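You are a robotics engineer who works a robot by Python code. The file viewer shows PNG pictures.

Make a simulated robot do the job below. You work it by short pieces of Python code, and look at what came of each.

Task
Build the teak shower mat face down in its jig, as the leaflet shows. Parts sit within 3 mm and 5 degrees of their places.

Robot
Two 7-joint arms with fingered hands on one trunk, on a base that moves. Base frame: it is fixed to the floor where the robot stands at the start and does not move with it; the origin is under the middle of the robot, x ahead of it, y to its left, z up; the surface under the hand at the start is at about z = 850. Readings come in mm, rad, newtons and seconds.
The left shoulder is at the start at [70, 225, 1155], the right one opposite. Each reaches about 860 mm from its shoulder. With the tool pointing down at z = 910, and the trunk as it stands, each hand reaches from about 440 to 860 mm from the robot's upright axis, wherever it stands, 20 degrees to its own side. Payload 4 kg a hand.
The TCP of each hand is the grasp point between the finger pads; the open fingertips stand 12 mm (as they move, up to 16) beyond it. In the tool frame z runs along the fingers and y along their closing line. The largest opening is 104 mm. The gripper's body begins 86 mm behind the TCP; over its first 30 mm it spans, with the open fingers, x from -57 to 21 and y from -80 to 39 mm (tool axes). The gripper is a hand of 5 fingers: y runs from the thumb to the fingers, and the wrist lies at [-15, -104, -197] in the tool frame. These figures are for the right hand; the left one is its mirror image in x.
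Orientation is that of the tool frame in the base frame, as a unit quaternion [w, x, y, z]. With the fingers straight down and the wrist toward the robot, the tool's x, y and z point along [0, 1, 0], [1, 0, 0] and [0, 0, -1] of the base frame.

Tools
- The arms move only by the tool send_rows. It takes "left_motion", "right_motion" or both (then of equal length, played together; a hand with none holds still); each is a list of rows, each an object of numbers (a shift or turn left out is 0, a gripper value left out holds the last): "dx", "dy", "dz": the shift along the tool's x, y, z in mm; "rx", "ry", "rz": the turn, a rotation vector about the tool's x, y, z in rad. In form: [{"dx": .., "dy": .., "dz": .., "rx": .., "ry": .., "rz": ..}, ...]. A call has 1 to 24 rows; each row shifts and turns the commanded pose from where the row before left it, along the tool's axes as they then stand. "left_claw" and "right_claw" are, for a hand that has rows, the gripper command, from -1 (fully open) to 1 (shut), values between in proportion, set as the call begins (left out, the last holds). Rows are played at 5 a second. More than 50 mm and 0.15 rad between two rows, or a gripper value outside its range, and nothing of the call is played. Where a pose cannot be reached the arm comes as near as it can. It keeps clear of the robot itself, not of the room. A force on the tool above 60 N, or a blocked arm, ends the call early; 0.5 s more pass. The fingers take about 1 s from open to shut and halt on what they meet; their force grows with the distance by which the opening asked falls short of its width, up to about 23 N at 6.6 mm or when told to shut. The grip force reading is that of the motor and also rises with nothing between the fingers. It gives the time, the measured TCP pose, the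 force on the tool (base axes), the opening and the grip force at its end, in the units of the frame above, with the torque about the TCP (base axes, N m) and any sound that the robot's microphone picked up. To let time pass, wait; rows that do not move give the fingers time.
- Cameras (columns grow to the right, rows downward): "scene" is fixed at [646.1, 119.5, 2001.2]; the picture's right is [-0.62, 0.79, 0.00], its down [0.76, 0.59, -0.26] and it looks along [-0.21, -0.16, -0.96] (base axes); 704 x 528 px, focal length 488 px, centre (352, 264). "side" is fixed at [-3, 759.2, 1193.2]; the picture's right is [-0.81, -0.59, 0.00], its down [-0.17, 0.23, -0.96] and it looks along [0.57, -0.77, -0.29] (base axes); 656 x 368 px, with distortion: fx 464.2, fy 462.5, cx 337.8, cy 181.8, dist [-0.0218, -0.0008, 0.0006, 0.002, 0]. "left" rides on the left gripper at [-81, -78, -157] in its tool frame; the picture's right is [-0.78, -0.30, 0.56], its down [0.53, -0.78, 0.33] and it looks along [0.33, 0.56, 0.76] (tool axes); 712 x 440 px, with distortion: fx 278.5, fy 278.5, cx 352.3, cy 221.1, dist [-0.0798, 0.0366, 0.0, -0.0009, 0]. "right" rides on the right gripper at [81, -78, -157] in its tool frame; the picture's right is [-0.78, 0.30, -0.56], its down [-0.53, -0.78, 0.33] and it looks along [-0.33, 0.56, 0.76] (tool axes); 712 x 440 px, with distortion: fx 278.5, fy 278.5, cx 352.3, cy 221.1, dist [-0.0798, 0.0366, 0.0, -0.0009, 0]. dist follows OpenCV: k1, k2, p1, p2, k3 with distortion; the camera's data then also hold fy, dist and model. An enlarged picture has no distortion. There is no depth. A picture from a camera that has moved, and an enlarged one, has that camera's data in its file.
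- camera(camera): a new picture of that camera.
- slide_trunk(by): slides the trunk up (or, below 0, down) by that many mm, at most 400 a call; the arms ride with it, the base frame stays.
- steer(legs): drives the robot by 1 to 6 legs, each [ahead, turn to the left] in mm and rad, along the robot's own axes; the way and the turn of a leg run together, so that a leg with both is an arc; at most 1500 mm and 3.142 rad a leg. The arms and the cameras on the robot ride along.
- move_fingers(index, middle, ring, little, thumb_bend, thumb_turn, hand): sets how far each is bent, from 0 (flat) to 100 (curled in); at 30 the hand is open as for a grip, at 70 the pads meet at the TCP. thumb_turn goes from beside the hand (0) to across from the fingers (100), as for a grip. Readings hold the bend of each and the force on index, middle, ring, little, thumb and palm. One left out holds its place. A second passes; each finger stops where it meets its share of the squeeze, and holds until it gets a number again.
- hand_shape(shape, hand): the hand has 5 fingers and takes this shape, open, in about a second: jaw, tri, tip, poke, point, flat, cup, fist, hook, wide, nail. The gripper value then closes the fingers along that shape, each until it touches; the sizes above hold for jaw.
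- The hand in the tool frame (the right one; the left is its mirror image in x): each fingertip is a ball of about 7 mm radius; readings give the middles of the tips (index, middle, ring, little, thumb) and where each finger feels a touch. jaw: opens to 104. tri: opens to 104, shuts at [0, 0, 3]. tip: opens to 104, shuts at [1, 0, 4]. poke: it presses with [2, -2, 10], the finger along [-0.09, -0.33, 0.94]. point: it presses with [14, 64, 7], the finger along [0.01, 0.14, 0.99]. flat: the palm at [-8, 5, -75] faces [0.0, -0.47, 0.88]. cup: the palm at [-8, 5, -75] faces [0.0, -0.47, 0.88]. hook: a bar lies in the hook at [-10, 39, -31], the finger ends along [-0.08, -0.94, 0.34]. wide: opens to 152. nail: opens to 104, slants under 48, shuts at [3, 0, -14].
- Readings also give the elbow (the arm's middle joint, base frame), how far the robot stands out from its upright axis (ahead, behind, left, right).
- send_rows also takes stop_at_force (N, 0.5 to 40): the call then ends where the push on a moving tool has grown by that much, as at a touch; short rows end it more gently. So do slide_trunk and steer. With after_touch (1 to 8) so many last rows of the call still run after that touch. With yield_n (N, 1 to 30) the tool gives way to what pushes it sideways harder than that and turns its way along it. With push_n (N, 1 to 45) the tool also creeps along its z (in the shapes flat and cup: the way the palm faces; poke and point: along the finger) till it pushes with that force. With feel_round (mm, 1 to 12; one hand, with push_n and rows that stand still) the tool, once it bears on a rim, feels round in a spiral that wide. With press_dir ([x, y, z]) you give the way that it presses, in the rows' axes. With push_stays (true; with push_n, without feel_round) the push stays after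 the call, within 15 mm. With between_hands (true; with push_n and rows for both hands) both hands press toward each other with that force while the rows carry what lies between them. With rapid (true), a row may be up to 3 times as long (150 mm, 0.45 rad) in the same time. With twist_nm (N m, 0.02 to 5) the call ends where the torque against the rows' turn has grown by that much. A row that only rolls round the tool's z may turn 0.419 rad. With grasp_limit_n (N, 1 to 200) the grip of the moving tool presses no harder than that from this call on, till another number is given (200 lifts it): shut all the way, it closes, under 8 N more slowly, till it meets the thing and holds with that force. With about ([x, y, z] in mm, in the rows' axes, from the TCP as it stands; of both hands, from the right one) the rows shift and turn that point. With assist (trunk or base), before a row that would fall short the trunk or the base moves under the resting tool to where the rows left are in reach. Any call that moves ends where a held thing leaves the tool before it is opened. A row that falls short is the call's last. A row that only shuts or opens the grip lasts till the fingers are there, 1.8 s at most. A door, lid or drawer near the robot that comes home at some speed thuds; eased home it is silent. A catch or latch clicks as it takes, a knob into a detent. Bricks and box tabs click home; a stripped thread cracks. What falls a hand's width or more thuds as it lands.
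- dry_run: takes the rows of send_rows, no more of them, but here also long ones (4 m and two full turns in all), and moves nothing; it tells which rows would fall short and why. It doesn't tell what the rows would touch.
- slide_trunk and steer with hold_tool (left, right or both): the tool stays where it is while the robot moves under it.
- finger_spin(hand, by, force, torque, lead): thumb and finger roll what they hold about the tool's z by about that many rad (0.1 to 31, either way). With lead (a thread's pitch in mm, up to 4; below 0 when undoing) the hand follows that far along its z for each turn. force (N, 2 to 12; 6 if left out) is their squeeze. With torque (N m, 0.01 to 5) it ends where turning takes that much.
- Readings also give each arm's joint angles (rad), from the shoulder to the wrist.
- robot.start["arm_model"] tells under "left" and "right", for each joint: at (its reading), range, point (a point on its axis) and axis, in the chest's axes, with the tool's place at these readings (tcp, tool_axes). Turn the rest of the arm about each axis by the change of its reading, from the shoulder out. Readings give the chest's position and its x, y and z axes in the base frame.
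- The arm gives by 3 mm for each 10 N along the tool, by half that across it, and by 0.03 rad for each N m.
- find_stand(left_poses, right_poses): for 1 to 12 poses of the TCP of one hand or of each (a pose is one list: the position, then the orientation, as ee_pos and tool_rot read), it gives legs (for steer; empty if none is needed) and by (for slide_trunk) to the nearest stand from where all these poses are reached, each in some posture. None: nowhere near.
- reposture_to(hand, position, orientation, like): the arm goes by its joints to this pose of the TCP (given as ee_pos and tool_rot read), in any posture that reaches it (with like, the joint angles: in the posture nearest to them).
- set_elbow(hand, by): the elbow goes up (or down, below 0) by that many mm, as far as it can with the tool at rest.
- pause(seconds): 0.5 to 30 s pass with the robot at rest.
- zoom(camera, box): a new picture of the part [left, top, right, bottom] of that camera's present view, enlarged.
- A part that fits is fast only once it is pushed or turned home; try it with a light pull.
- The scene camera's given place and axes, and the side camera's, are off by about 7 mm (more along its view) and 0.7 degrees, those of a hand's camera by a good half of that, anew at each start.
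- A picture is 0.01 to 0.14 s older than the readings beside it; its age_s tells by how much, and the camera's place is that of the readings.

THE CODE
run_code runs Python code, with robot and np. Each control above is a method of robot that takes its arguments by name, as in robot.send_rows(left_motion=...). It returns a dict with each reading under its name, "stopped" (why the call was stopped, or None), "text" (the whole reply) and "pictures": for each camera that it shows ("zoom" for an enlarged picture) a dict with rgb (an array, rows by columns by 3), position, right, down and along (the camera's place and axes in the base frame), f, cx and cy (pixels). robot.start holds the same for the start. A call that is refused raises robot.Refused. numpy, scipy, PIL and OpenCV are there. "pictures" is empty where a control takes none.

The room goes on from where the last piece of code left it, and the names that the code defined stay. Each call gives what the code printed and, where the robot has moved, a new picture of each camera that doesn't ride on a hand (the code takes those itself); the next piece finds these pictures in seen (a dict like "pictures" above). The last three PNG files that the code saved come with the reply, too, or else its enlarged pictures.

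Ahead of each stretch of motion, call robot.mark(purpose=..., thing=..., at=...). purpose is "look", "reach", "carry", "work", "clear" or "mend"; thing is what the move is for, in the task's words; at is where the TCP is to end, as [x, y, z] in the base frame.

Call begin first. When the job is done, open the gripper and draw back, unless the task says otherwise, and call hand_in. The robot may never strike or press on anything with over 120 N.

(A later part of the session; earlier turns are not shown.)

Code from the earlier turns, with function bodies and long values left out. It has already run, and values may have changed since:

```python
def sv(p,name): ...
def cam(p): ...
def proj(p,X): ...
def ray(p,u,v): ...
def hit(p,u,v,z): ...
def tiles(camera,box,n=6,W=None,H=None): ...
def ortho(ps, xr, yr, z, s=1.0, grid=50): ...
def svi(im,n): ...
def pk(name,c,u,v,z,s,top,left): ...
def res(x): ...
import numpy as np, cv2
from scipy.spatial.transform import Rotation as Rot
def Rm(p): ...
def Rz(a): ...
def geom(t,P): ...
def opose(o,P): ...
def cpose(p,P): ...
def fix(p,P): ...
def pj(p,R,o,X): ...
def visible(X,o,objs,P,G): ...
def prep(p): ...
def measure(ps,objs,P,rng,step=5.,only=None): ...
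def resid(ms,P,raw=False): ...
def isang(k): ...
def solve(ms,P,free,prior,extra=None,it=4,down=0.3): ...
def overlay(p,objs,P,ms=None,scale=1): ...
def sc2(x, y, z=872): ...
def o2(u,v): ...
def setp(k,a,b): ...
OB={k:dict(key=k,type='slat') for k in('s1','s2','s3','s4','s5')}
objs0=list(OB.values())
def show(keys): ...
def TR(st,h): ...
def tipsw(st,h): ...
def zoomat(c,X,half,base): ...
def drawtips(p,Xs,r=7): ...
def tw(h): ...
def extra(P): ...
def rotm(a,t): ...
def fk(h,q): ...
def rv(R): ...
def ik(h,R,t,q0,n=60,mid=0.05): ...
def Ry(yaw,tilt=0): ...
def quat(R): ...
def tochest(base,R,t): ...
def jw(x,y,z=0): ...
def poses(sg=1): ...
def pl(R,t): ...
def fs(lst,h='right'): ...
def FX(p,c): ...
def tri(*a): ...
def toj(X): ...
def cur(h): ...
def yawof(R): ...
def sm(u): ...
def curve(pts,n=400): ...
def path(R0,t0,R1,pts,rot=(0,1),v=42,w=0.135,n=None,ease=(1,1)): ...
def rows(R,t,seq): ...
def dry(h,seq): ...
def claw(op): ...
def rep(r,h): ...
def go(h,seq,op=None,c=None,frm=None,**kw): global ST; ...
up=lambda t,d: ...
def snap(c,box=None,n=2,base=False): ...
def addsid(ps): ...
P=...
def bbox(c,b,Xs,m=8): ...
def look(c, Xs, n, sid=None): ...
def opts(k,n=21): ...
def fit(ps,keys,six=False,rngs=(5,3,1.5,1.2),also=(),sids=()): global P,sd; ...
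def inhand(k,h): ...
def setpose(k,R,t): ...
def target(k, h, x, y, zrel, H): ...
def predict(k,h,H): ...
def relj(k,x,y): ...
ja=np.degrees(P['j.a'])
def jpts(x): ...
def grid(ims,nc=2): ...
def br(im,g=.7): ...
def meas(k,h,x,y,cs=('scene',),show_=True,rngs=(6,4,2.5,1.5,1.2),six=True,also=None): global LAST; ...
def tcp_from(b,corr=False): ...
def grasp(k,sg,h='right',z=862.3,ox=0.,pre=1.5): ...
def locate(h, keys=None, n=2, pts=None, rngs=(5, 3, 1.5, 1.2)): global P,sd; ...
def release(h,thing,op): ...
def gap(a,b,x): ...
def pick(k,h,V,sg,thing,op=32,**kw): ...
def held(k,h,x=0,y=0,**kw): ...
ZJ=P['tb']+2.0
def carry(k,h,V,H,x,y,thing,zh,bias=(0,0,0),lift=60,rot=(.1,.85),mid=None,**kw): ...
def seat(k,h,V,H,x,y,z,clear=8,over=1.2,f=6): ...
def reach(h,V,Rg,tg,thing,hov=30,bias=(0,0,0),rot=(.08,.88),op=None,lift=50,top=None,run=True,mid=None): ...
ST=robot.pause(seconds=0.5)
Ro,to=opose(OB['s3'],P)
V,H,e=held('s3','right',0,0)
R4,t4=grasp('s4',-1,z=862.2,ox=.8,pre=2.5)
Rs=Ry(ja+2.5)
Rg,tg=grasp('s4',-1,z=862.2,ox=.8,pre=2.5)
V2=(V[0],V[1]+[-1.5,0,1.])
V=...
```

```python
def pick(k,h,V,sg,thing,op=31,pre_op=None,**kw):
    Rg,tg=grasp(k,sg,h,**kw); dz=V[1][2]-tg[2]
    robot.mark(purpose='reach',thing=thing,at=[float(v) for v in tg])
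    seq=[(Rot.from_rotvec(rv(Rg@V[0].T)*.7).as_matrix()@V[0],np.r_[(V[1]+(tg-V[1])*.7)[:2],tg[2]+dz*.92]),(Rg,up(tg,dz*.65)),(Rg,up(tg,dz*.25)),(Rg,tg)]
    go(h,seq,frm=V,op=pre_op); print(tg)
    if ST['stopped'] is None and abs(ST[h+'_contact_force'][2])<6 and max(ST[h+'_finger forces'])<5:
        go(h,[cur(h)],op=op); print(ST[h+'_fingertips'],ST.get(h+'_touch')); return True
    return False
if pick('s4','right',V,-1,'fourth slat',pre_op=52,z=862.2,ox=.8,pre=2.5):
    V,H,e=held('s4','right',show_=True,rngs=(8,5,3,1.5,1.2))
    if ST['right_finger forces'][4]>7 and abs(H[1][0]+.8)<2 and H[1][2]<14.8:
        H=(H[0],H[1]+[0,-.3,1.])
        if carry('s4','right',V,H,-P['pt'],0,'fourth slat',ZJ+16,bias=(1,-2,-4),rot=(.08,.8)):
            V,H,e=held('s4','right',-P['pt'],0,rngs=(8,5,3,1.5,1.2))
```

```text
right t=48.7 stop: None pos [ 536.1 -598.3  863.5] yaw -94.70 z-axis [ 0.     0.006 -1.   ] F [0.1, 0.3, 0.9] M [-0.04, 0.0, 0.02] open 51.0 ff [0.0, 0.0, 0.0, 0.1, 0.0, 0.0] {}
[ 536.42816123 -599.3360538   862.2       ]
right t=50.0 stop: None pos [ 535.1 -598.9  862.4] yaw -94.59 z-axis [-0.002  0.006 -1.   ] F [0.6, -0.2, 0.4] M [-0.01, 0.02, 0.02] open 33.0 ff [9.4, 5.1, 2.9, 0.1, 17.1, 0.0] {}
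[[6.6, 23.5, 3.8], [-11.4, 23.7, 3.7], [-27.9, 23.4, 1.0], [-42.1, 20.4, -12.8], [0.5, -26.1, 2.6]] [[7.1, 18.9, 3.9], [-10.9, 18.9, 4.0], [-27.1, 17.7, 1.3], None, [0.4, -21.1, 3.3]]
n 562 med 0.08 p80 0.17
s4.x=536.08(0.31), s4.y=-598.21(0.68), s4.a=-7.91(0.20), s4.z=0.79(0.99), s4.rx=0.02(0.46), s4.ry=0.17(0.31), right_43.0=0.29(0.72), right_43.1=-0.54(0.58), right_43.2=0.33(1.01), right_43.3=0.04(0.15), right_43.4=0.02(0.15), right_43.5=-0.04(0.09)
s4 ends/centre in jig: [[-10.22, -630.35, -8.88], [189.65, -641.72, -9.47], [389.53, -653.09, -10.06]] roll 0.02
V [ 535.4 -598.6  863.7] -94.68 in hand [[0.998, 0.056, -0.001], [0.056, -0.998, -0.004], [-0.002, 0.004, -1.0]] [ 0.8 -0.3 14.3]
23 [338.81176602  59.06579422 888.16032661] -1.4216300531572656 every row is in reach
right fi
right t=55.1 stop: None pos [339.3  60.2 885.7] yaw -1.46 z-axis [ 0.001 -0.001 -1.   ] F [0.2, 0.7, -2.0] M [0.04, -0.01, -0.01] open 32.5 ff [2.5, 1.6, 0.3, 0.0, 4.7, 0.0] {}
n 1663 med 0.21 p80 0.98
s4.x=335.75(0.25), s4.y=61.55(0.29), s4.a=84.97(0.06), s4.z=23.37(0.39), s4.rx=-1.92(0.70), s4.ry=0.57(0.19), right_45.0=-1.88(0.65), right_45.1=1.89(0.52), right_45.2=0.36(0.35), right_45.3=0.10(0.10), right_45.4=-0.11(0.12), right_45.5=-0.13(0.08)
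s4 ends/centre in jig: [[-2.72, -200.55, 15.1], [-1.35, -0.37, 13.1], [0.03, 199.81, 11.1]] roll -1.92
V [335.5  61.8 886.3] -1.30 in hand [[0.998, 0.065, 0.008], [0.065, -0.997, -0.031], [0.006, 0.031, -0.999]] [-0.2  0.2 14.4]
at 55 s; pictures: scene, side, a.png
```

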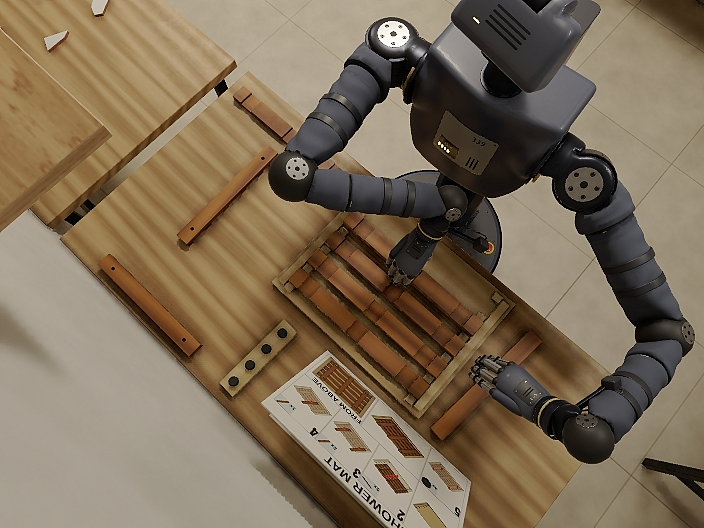

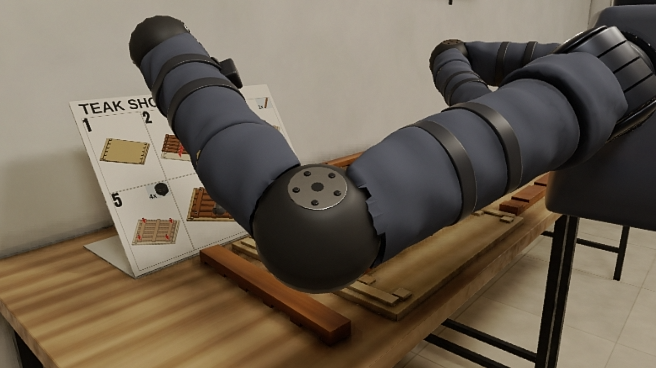

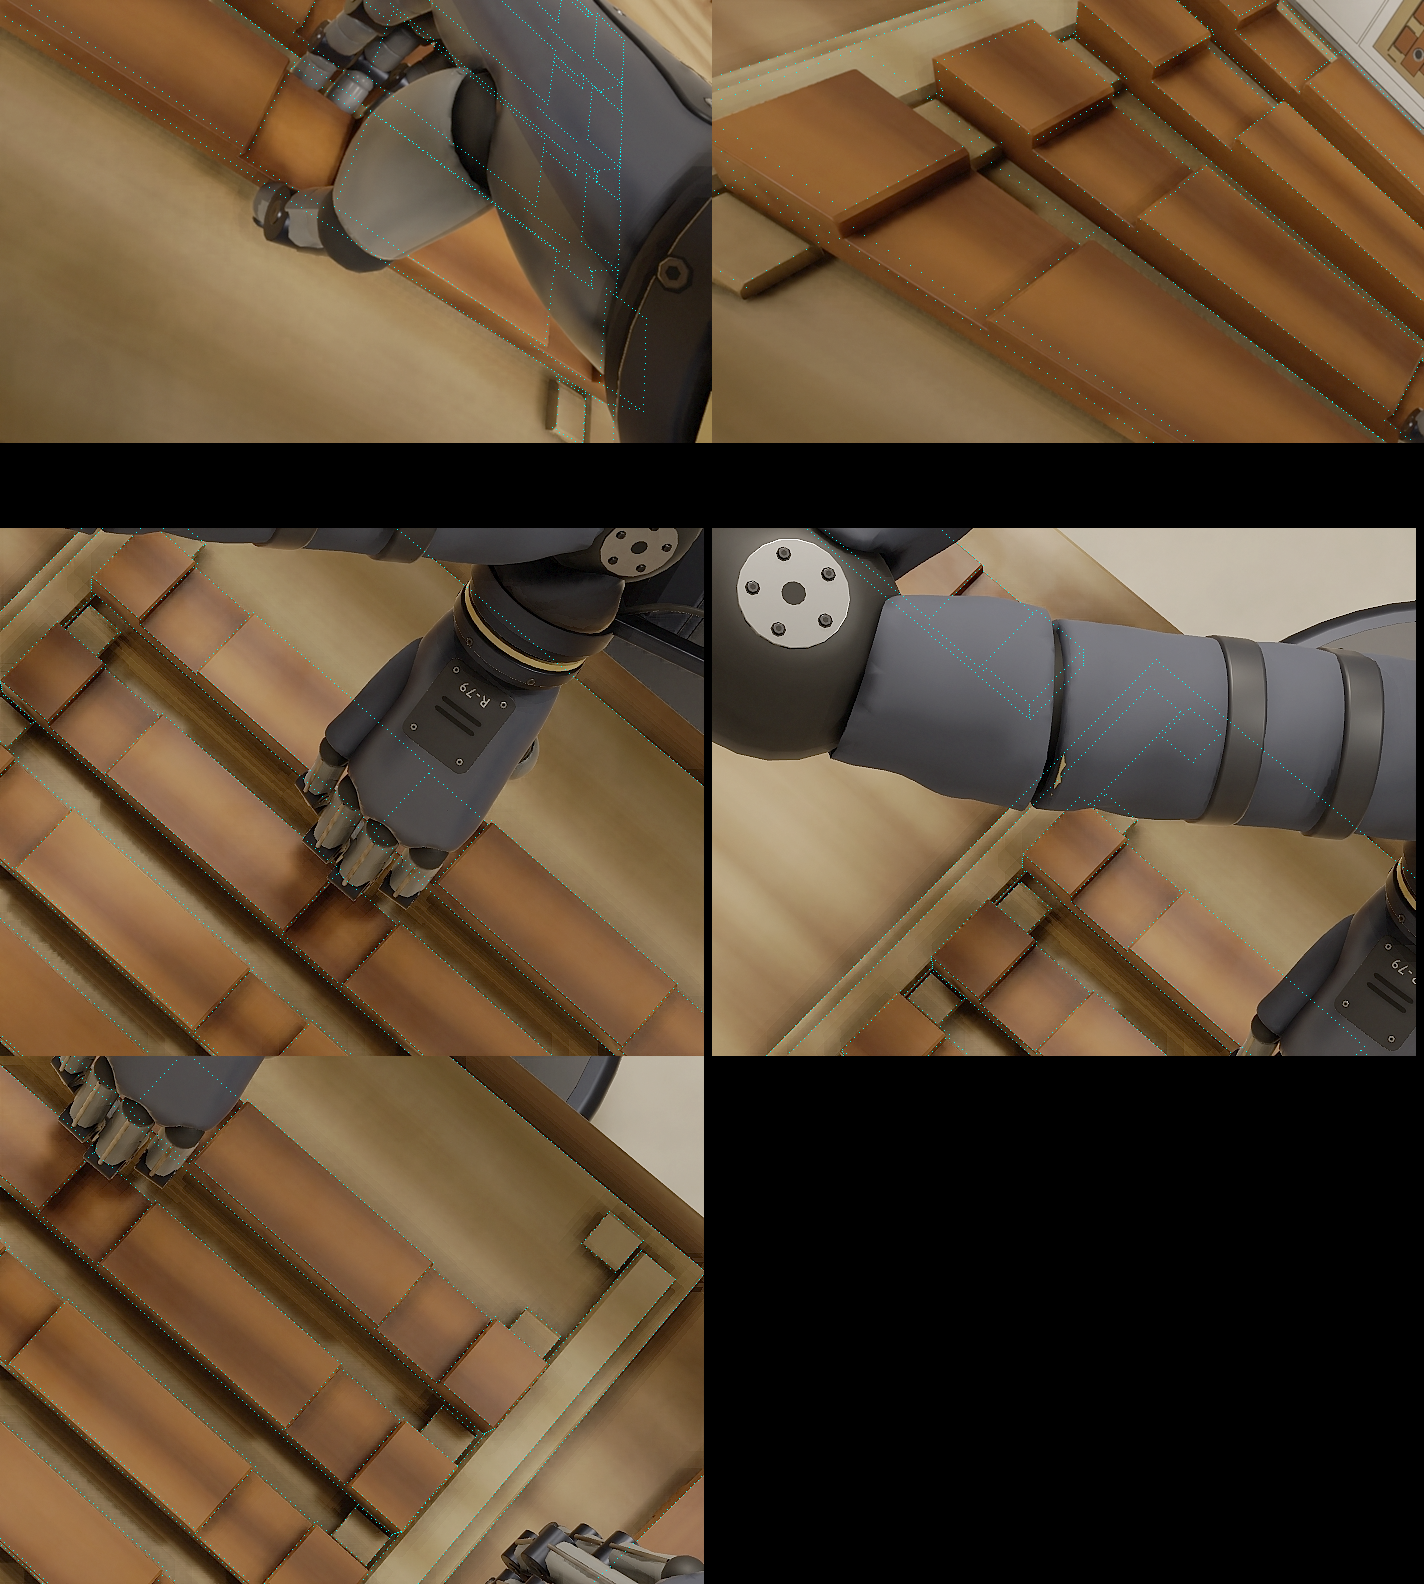

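```python
V,H,e=held('s4','right',-P['pt'],0,rngs=(6,4,3,2,1.5,1.2))
svi(br(zoomat('right',V[1],70,LAST[1]['right'])['rgb']),'b.png')
```

```text
n 2050 med 0.19 p80 0.94
s4.x=334.83(0.19), s4.y=62.48(0.25), s4.a=85.28(0.05), s4.z=20.61(0.34), s4.rx=-1.17(0.50), s4.ry=1.68(0.14), right_47.0=-2.19(0.58), right_47.1=2.46(0.41), right_47.2=0.32(0.30), right_47.3=0.21(0.09), right_47.4=-0.03(0.10), right_47.5=-0.06(0.06)
s4 ends/centre in jig: [[-2.63, -199.63, 16.21], [-2.34, 0.48, 10.35], [-2.06, 200.59, 4.48]] roll -1.17
V [335.4  61.8 886.2] -1.31 in hand [[0.998, 0.059, 0.027], [0.059, -0.998, -0.014], [0.026, 0.016, -1.0]] [ 0.8 -0.6 17. ]
at 55 s; pictures: a.png, b.png
```

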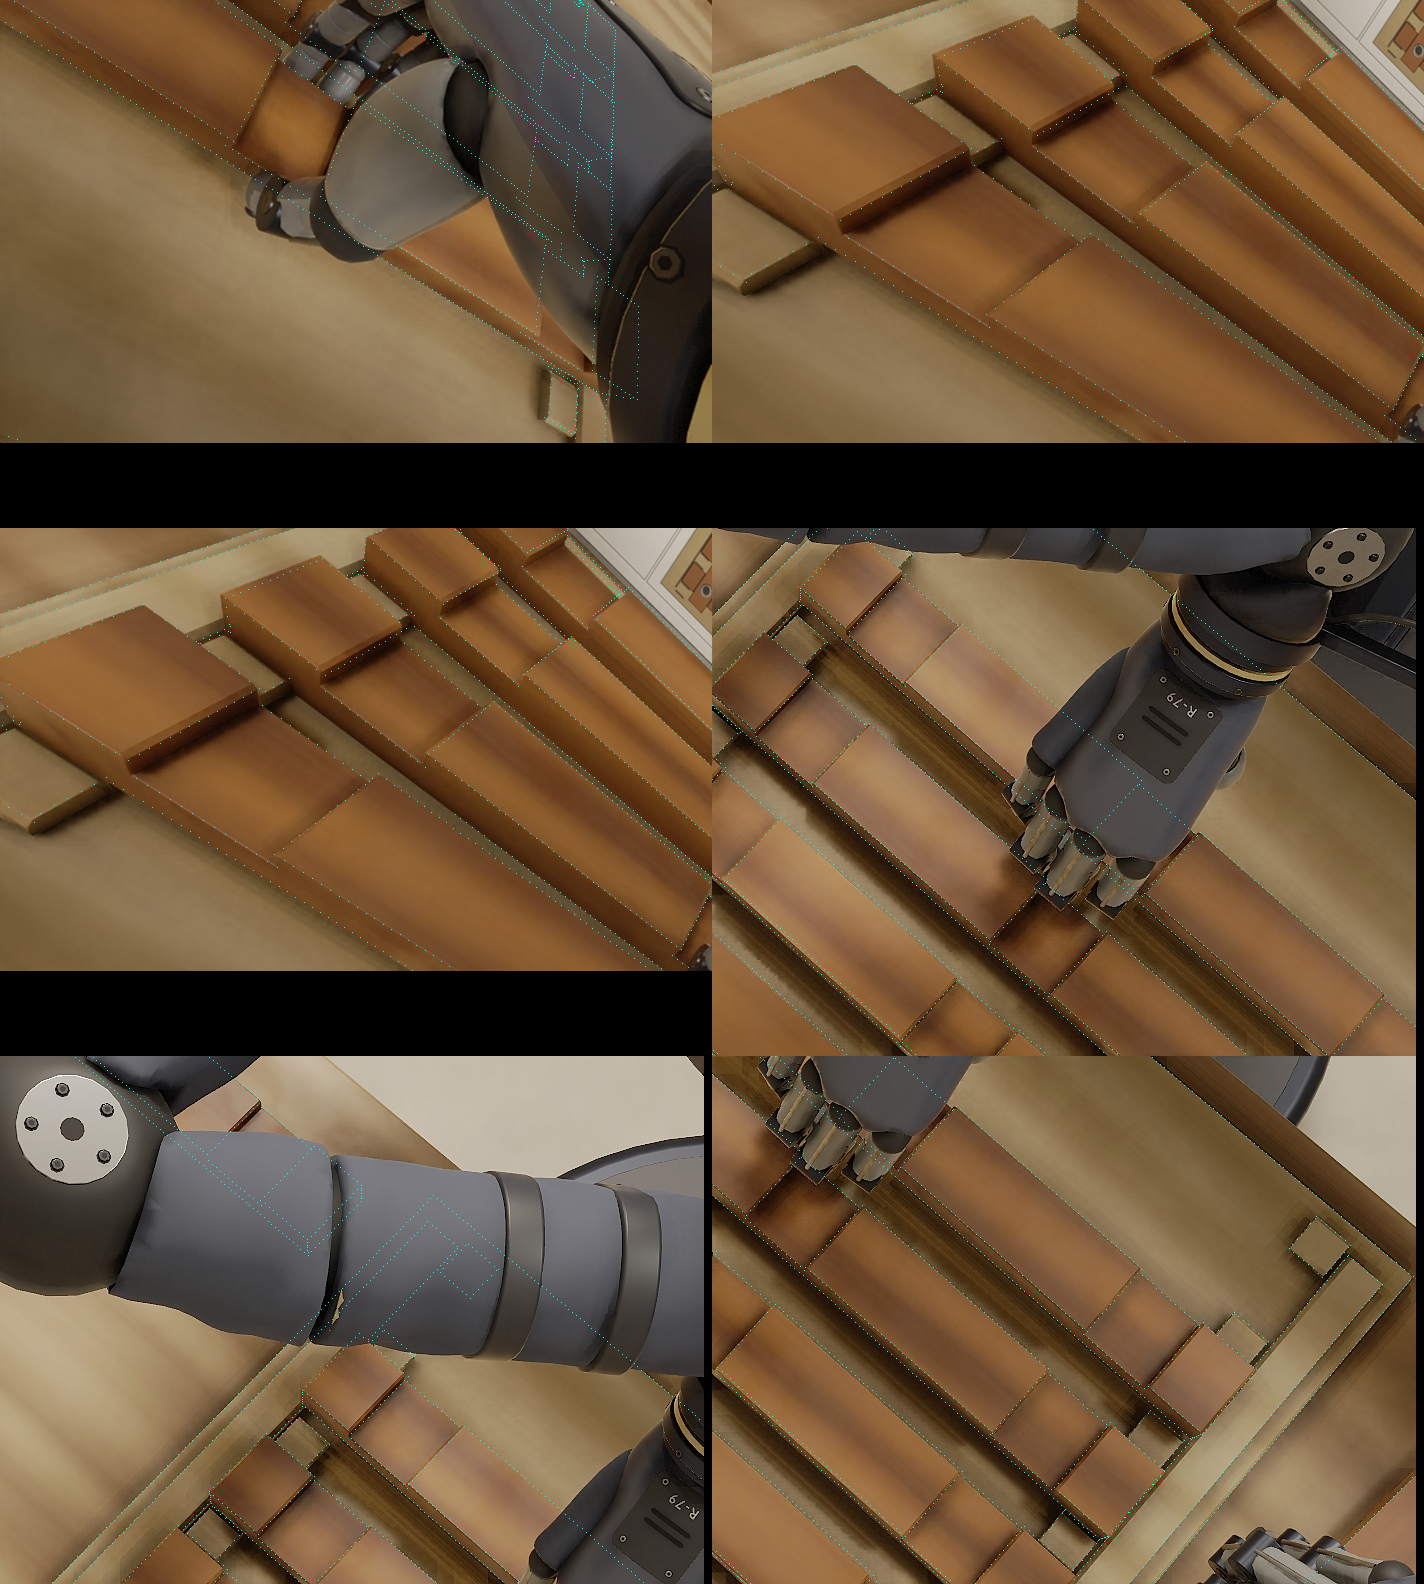

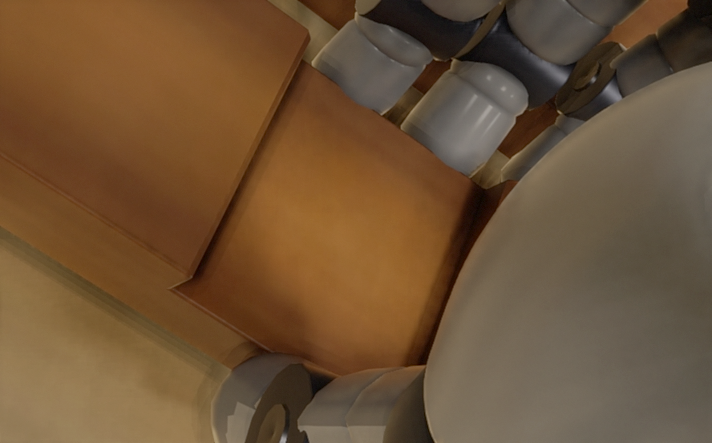

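```python
ps=LAST[0]; Pb=dict(P); res_=[]
import io,contextlib
for r0 in(-12,-8,-4,4,8):
    for dz in(0,-2):
        P=dict(Pb); P['s4.rx']=np.radians(r0); P['s4.z']+=dz
        dy=P['sH']*np.radians(r0+1.17); P['s4.x']-=dy*.8
        with contextlib.redirect_stdout(io.StringIO()): ms=fit(ps,['s4'],six=True,rngs=(3,2,1.5,1.2))
        r=resid(ms,P,True); sc=np.sum(np.exp(-.5*(r/.3)**2)); res_.append((sc,dict(P))); print(r0,dz,len(r),round(sc),np.median(np.abs(r)).round(2),end=' '); relj('s4',-P['pt'],0)
P=max(res_,key=lambda a:a[0])[1]
svi(br(grid([overlay(p,[OB['s4']],P) for p in ps][:6])),'a.png')
```

```text
-12 0 646 474 0.12 s4 ends/centre in jig: [[-2.6, -199.63, 16.23], [-2.33, 0.48, 10.36], [-2.06, 200.59, 4.48]] roll -1.20
-12 -2 646 476 0.12 s4 ends/centre in jig: [[-2.61, -199.63, 16.22], [-2.33, 0.48, 10.35], [-2.06, 200.59, 4.49]] roll -1.20
-8 0 644 476 0.12 s4 ends/centre in jig: [[-2.61, -199.63, 16.22], [-2.33, 0.48, 10.35], [-2.06, 200.59, 4.49]] roll -1.19
-8 -2 644 476 0.12 s4 ends/centre in jig: [[-2.61, -199.63, 16.21], [-2.33, 0.48, 10.35], [-2.06, 200.59, 4.49]] roll -1.20
-4 0 646 476 0.12 s4 ends/centre in jig: [[-2.61, -199.63, 16.21], [-2.33, 0.48, 10.35], [-2.06, 200.59, 4.49]] roll -1.20
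-4 -2 647 476 0.12 s4 ends/centre in jig: [[-2.61, -199.63, 16.21], [-2.33, 0.48, 10.35], [-2.05, 200.59, 4.49]] roll -1.20
4 0 647 477 0.12 s4 ends/centre in jig: [[-2.61, -199.63, 16.21], [-2.33, 0.48, 10.35], [-2.06, 200.59, 4.49]] roll -1.20
4 -2 648 478 0.12 s4 ends/centre in jig: [[-2.61, -199.63, 16.21], [-2.33, 0.48, 10.35], [-2.06, 200.59, 4.49]] roll -1.20
8 0 647 478 0.12 s4 ends/centre in jig: [[-2.61, -199.63, 16.21], [-2.33, 0.48, 10.35], [-2.06, 200.59, 4.49]] roll -1.20
8 -2 647 476 0.12 s4 ends/centre in jig: [[-2.61, -199.63, 16.21], [-2.33, 0.48, 10.35], [-2.05, 200.59, 4.49]] roll -1.21
at 55 s; pictures: a.png
```

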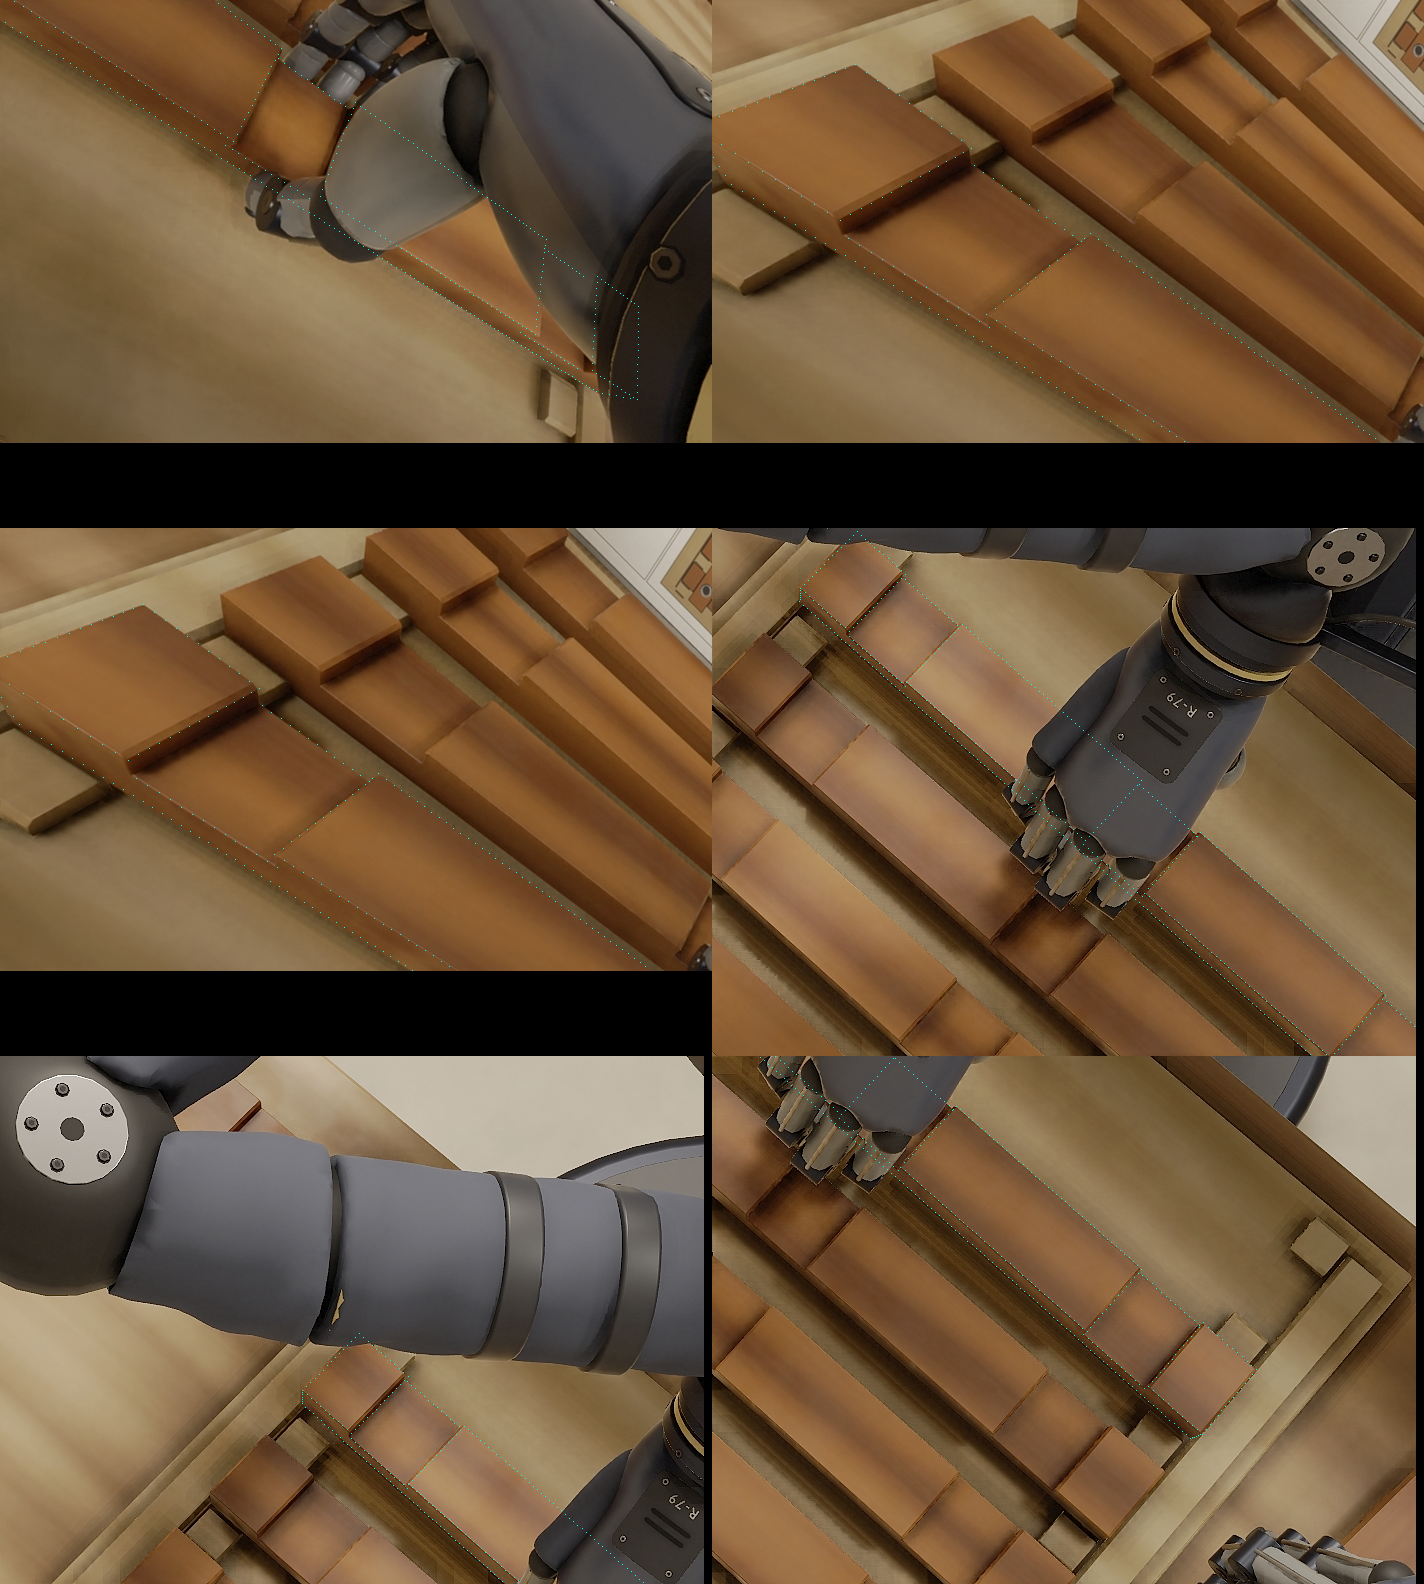

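```python
Ro,to=opose(OB['s4'],P); H=(V[0].T@Ro,V[0].T@(to-V[1]))
seat('s4','right',V,H,-P['pt']-.6,0,ZJ-.5,clear=6.5,over=.6)
V,H,e=held('s4','right',-P['pt'],0)
```

```text
right t=56.9 stop: stopped in row 5 (right hand): the force on the tool changed by as much as was asked; the commanded pose now lies on the row's line, as far along as the tool got pos [340.6  58.1 879.6] yaw -1.45 z-axis [-0.015  0.03  -0.999] F [0.0, 0.6, -1.6] M [-0.02, -0.03, 0.0] open 33.3 ff [2.2, 1.5, 0.9, 0.1, 3.9, 0.0] {}
n 2348 med 0.19 p80 0.90
s4.x=337.16(0.17), s4.y=61.33(0.24), s4.a=85.64(0.04), s4.z=13.06(0.27), s4.rx=-0.61(0.46), s4.ry=0.73(0.12), right_49.0=-2.02(0.36), right_49.1=3.08(0.36), right_49.2=-0.54(0.22), right_49.3=0.02(0.07), right_49.4=0.06(0.05), right_49.5=0.01(0.05)
s4 ends/centre in jig: [[1.09, -200.66, 5.35], [0.07, -0.48, 2.8], [-0.95, 199.7, 0.25]] roll -0.61
V [338.4  60.5 878.7] -1.31 in hand [[0.998, 0.052, 0.04], [0.053, -0.998, -0.023], [0.039, 0.025, -0.999]] [ 0.4 -1.  17.1]
at 57 s; pictures: scene, side, a.png
```

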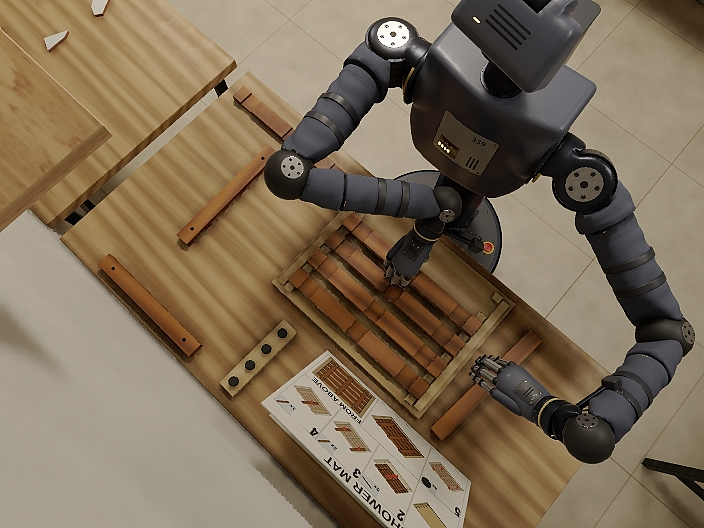

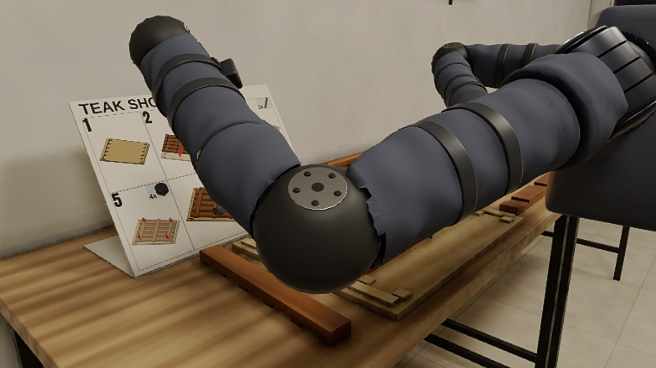

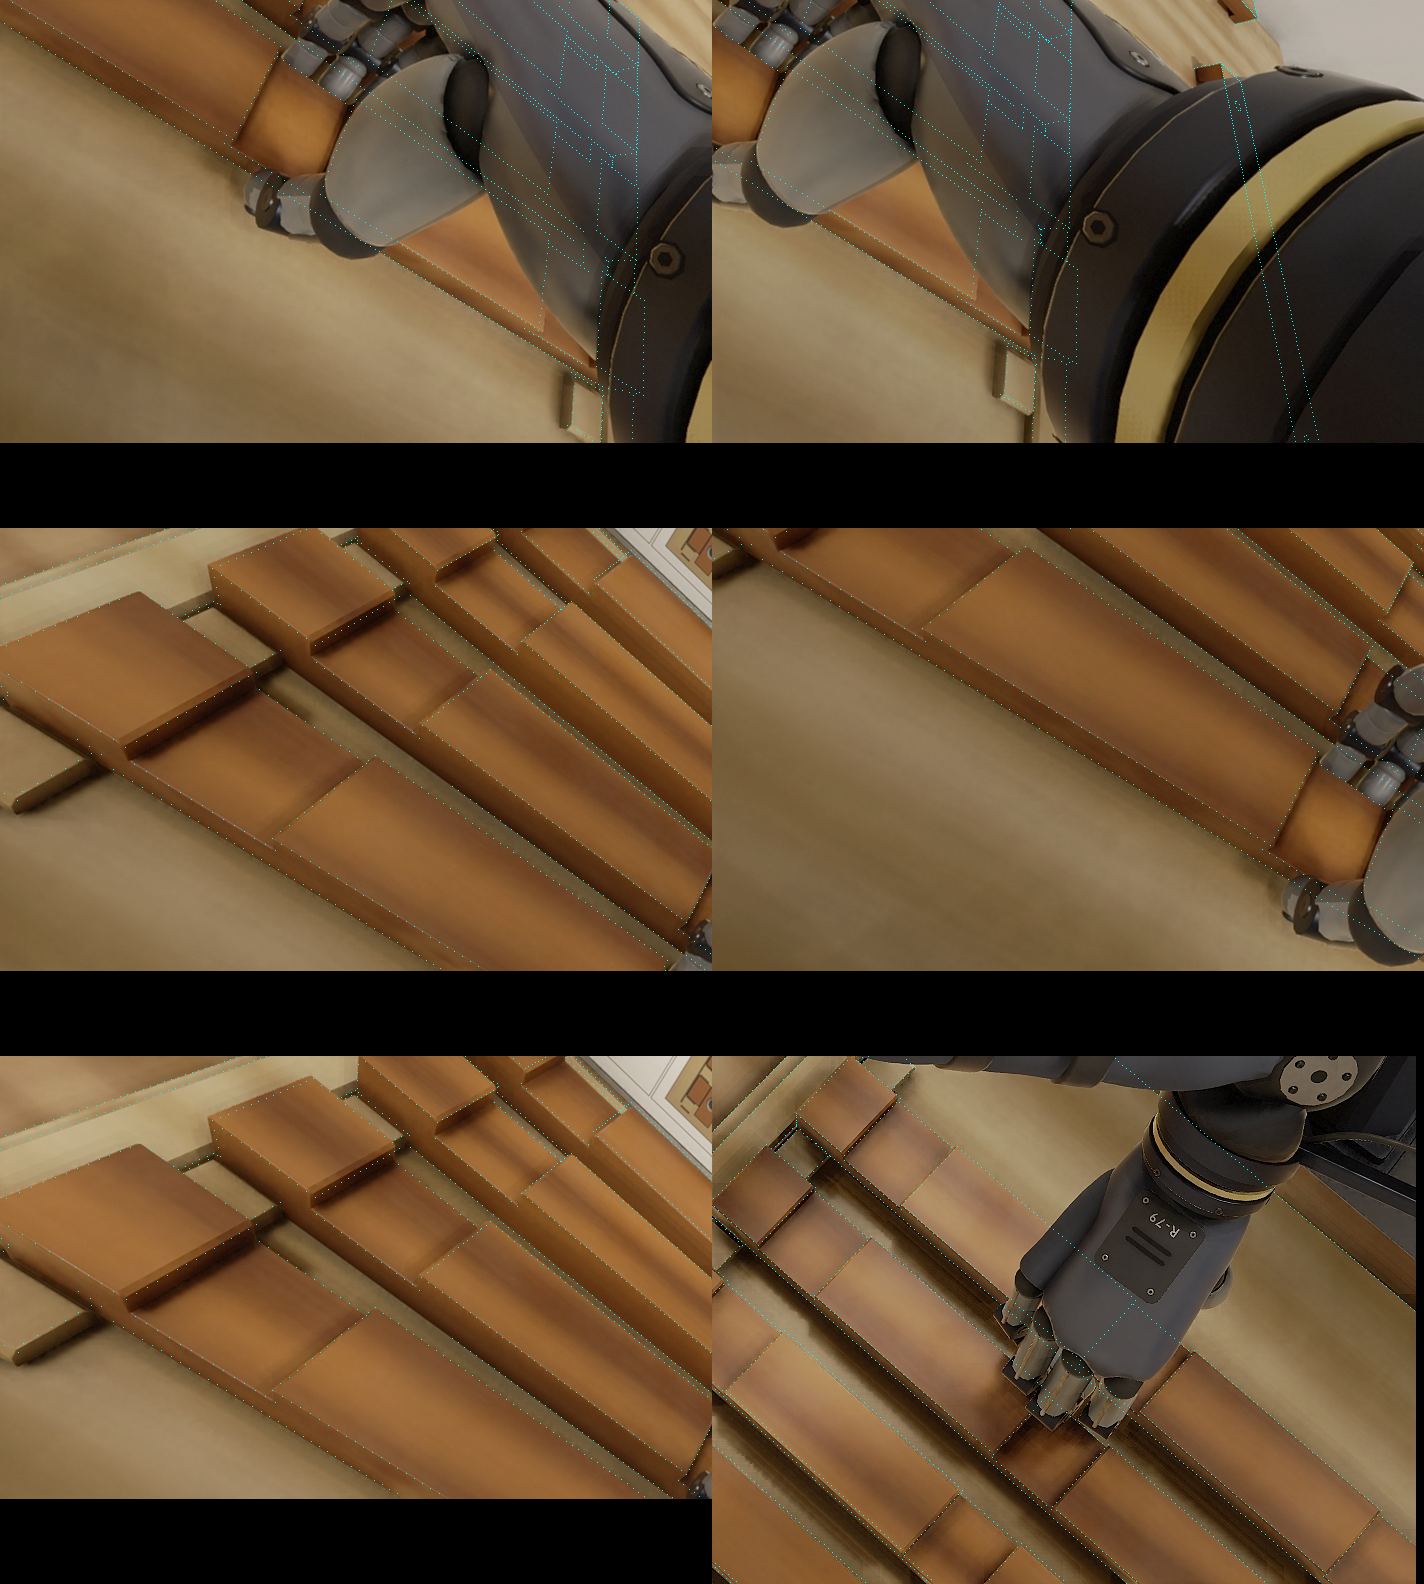

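```python
Rh,th=target('s4','right',-P['pt']-.9,0,ZJ-1.2,H)
Rh=Rz(np.radians(-.1))@Rh
go('right',[(Rh,up(th,1.2)),(Rh,up(th,-.5))],frm=V,stop_at_force=9)
setpose('s4',Rh@H[0],Rh@H[1]+th)
V,H,e=held('s4','right',-P['pt'],0)
```

```text
right t=57.6 stop: None pos [340.3  58.8 879.6] yaw -1.76 z-axis [-0.018  0.038 -0.999] F [-0.9, -0.3, 4.7] M [-0.19, -0.22, -0.06] open 33.1 ff [3.8, 2.7, 6.2, 0.8, 7.3, 0.0] {}
n 2360 med 0.20 p80 0.85
s4.x=337.05(0.17), s4.y=61.48(0.24), s4.a=85.43(0.04), s4.z=12.52(0.27), s4.rx=0.07(0.45), s4.ry=0.59(0.12), right_51.0=-1.37(0.38), right_51.1=2.15(0.35), right_51.2=0.12(0.22), right_51.3=0.10(0.07), right_51.4=0.11(0.06), right_51.5=-0.08(0.05)
s4 ends/centre in jig: [[0.23, -200.53, 4.31], [-0.05, -0.34, 2.25], [-0.32, 199.84, 0.19]] roll 0.07
V [337.6  60.6 878.3] -1.68 in hand [[0.998, 0.05, 0.046], [0.051, -0.999, -0.013], [0.045, 0.016, -0.999]] [ 0.2 -0.3 17.3]
at 58 s; pictures: scene, side, a.png
```

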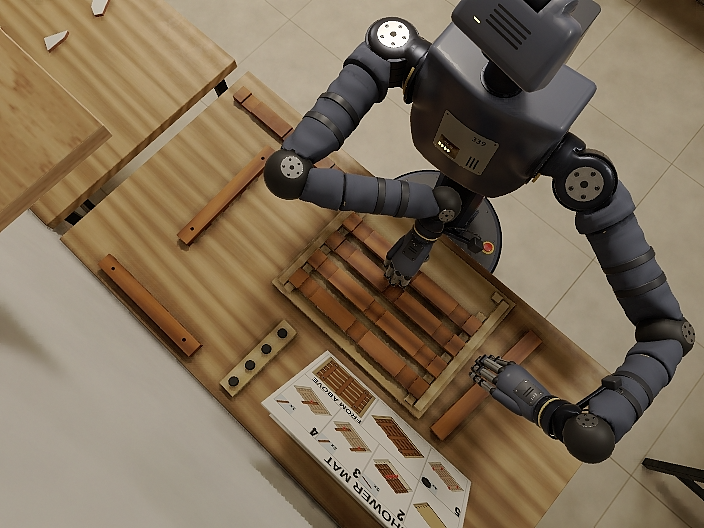

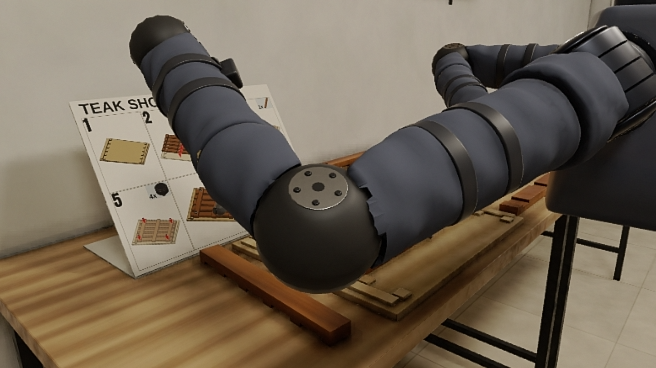

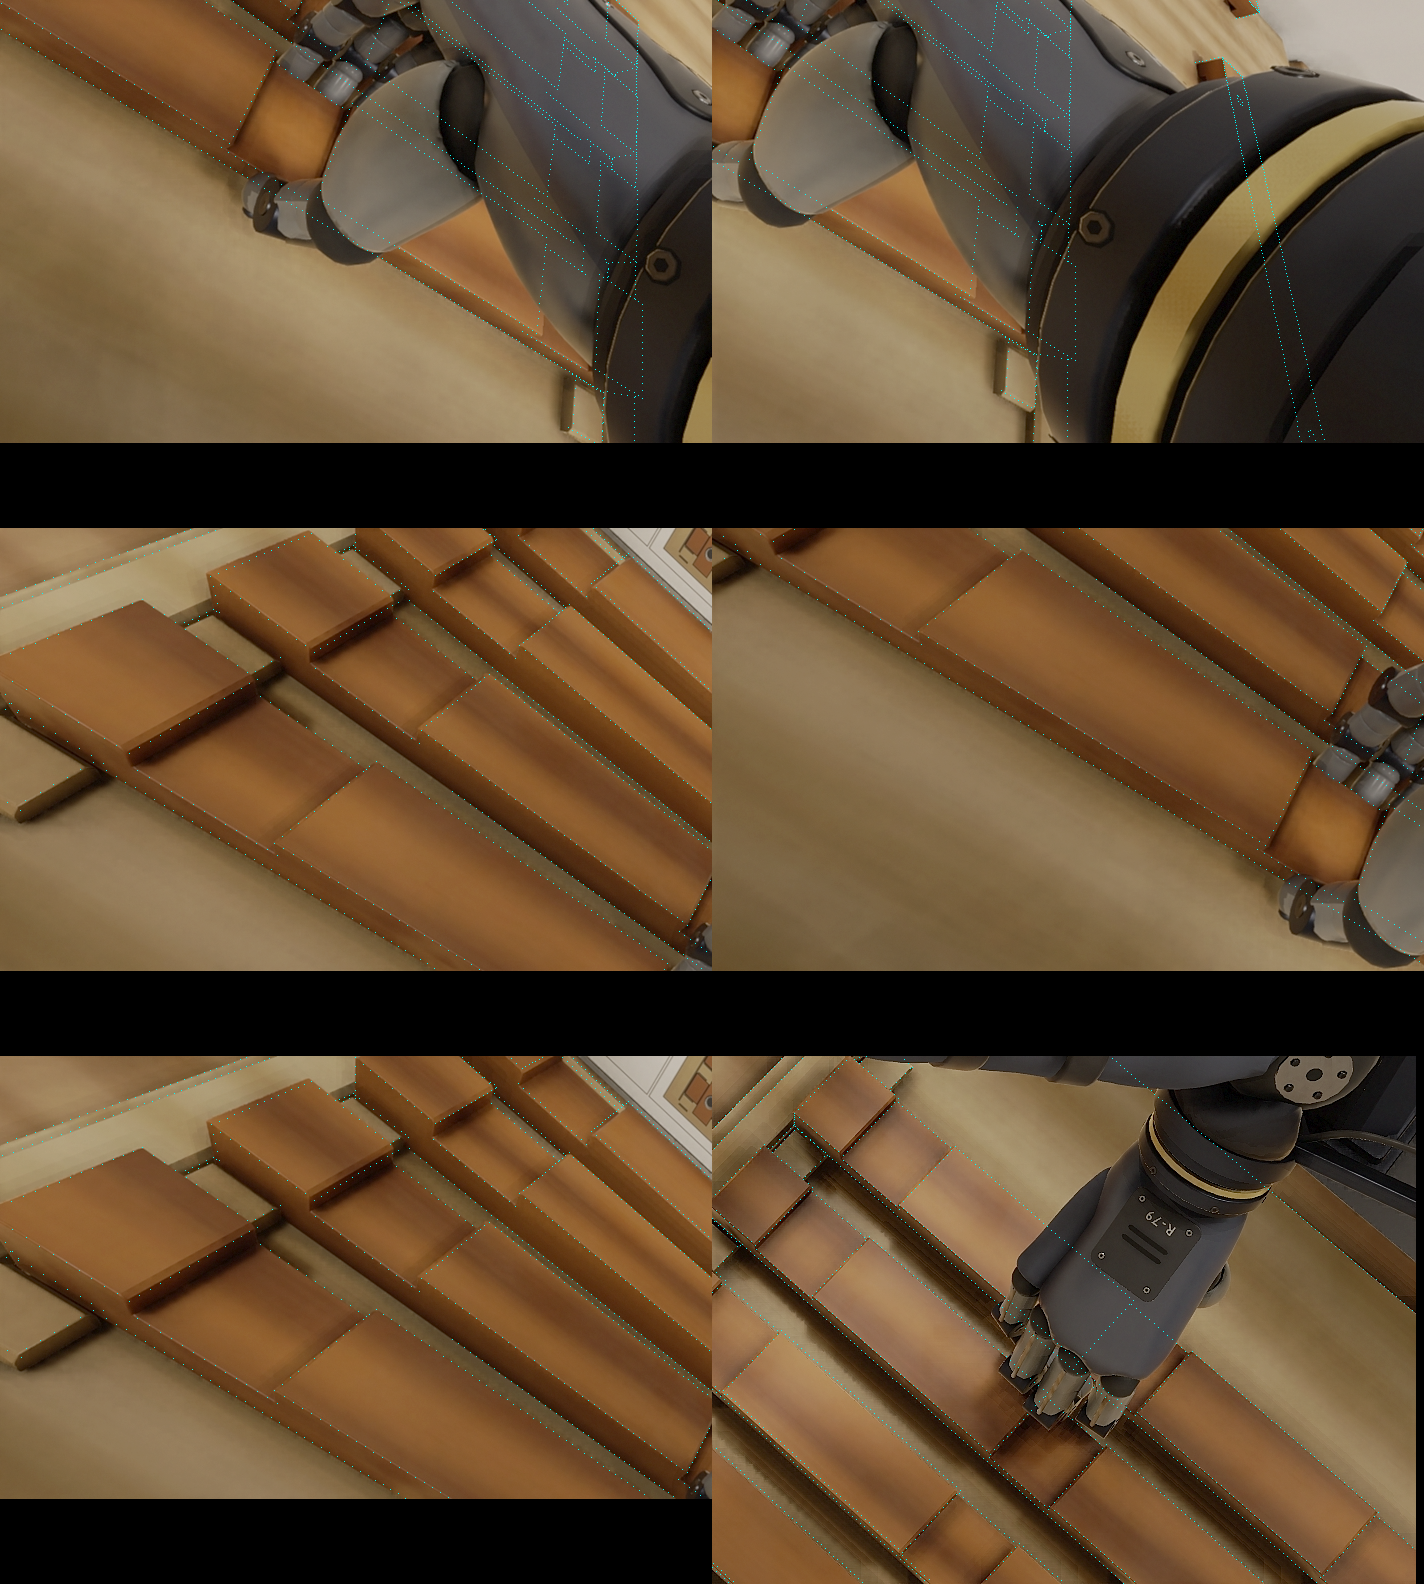

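```python
def grasp5(k,h='right',z=862.2,ox=.8,pre=2.5):
    R=Ry(np.degrees(P[k+'.a'])-90+pre); return R,np.array([P[k+'.x'],P[k+'.y'],z])+R[:,0]*ox+R[:,1]*1.2
R5,t5=grasp5('s5'); Rs=Ry(ja+3)
for dz in(130,160,200,250):
    s=[(R5,up(t5,dz+60)*[1,0,1]+[100,-150,0]),(R5,up(t5,60)),(R5,t5),(R5,up(t5,60)),(Rs,jw(-124,-200,930)),(Rs,jw(-124,0,930)),(Rs,jw(-124,0,872))]
    s=[(R,up(t,-dz)) for R,t in s]; print(dz,dry('right',s).split('right fingertips')[0])
    for R,t in(s[2],s[-1]):
        q,e_,m,pts=ik('right',*tochest([0,0,0,1155.5],R,t),ST['right_joint angles']); print('   ',round(e_,1),round(m,2),q.round(2),pts[3].round())
print(ST['right_joint angles'],ST['chest position'])
```

```text
130 right hand would fall short: row 1, 2, 3, 4, 5, 6, 7 (row 1: joint 4 at its end (1 is at the shoulder); short by 106.0 mm and 0.017 rad; another posture of the arm reaches the last pose; with assist the robot looks for a place from which the rows are in reach)

    0.0 0.19 [ 0.72  1.76 -1.99  2.32 -0.58 -0.66  2.  ] [  34. -552.   28.]
    0.0 0.14 [ 1.08 -0.06 -2.06  2.05  0.44 -1.86  2.26] [ 355. -189. -162.]
160 right hand would fall short: row 1, 2, 3, 4, 5, 6, 7 (row 1: joint 4 at its end (1 is at the shoulder); short by 106.0 mm and 0.017 rad; another posture of the arm reaches the last pose; with assist the robot looks for a place from which the rows are in reach)

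    0.0 0.27 [ 0.58  1.66 -1.91  2.24 -0.65 -0.71  2.1 ] [  59. -555.    4.]
    0.0 0.16 [ 0.93  0.01 -2.02  1.98  0.27 -1.85  2.13] [ 329. -209. -205.]
200 right hand would fall short: row 1, 2, 3, 4, 5, 6 (row 1: joint 4 at its end (1 is at the shoulder); short by 106.0 mm and 0.017 rad; another posture of the arm reaches the last pose; with assist the robot looks for a place from which the rows are in reach)

    0.0 0.4 [ 0.46  1.53 -1.85  2.12 -0.71 -0.75  2.19] [  79. -554.  -30.]
    0.0 0.23 [ 0.74  0.07 -1.95  1.87  0.07 -1.78  1.99] [ 288. -230. -249.]
250 right hand would fall short: row 1, 2, 3, 4, 5 (row 1: joint 4 at its end (1 is at the shoulder); short by 106.0 mm and 0.017 rad; another posture of the arm reaches the last pose; with assist the robot looks for a place from which the rows are in reach)

    0.0 0.56 [ 0.36  1.39 -1.79  1.95 -0.77 -0.76  2.27] [  93. -546.  -74.]
    0.0 0.36 [ 0.57  0.11 -1.87  1.72 -0.09 -1.65  1.89] [ 244. -242. -280.]
[1.597, 0.028, -1.855, 2.215, 0.909, -1.705, 2.274] [-0.9, -0.2, 1150.8]
at 58 s; pictures: scene, side
```

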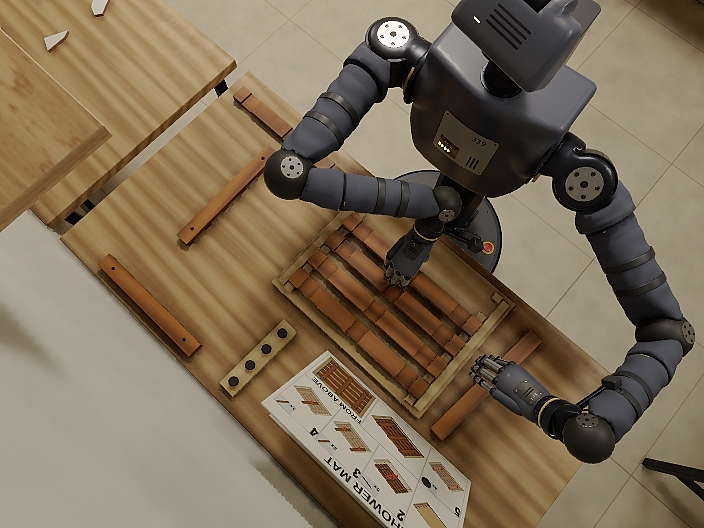

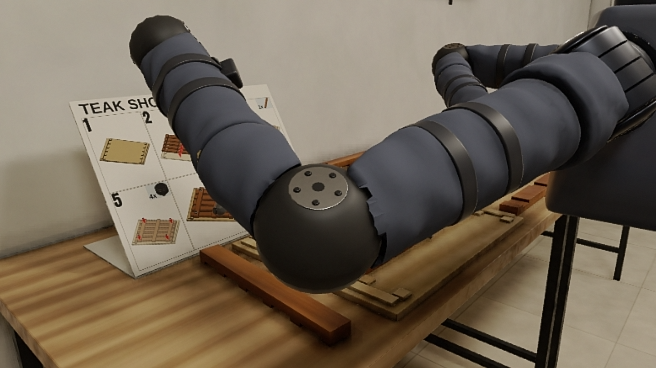

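```python
R0_,t0_=cur('right')
for dx,dz in((0,160),(0,200),(0,250),(150,0),(180,0),(130,60)):
    off=np.array([dx,0,-dz])
    s=[(R0_,t0_+[0,0,50 if dx else 0]+off*[1,1,0]*0),(R5,np.array([360,-130,960])+off*[1,1,.7]),(R5,np.array([320,-330,940])+off),(R5,up(t5,50)+off),(R5,t5+off),(R5,up(t5,50)+off),(Rs,np.array([320,-260,925])+off),(Rs,np.array([320,-80,925])+off),(Rs,jw(-124,0,915)+off),(Rs,jw(-124,0,872)+off)]
    print(dx,dz,dry('right',s).split('right fingertips')[0])
```

```text
0 160 right hand would fall short: row 2, 3, 4, 5, 6, 7, 9 (row 2: joint 4 at its end (1 is at the shoulder); short by 11.0 mm and 0.0 rad; another posture of the arm reaches the last pose; with assist the robot looks for a place from which the rows are in reach)

0 200 every row is in reach

0 250 every row is in reach

150 0 every row is in reach

180 0 every row is in reach

130 60 every row is in reach
at 58 s; pictures: scene, side
```

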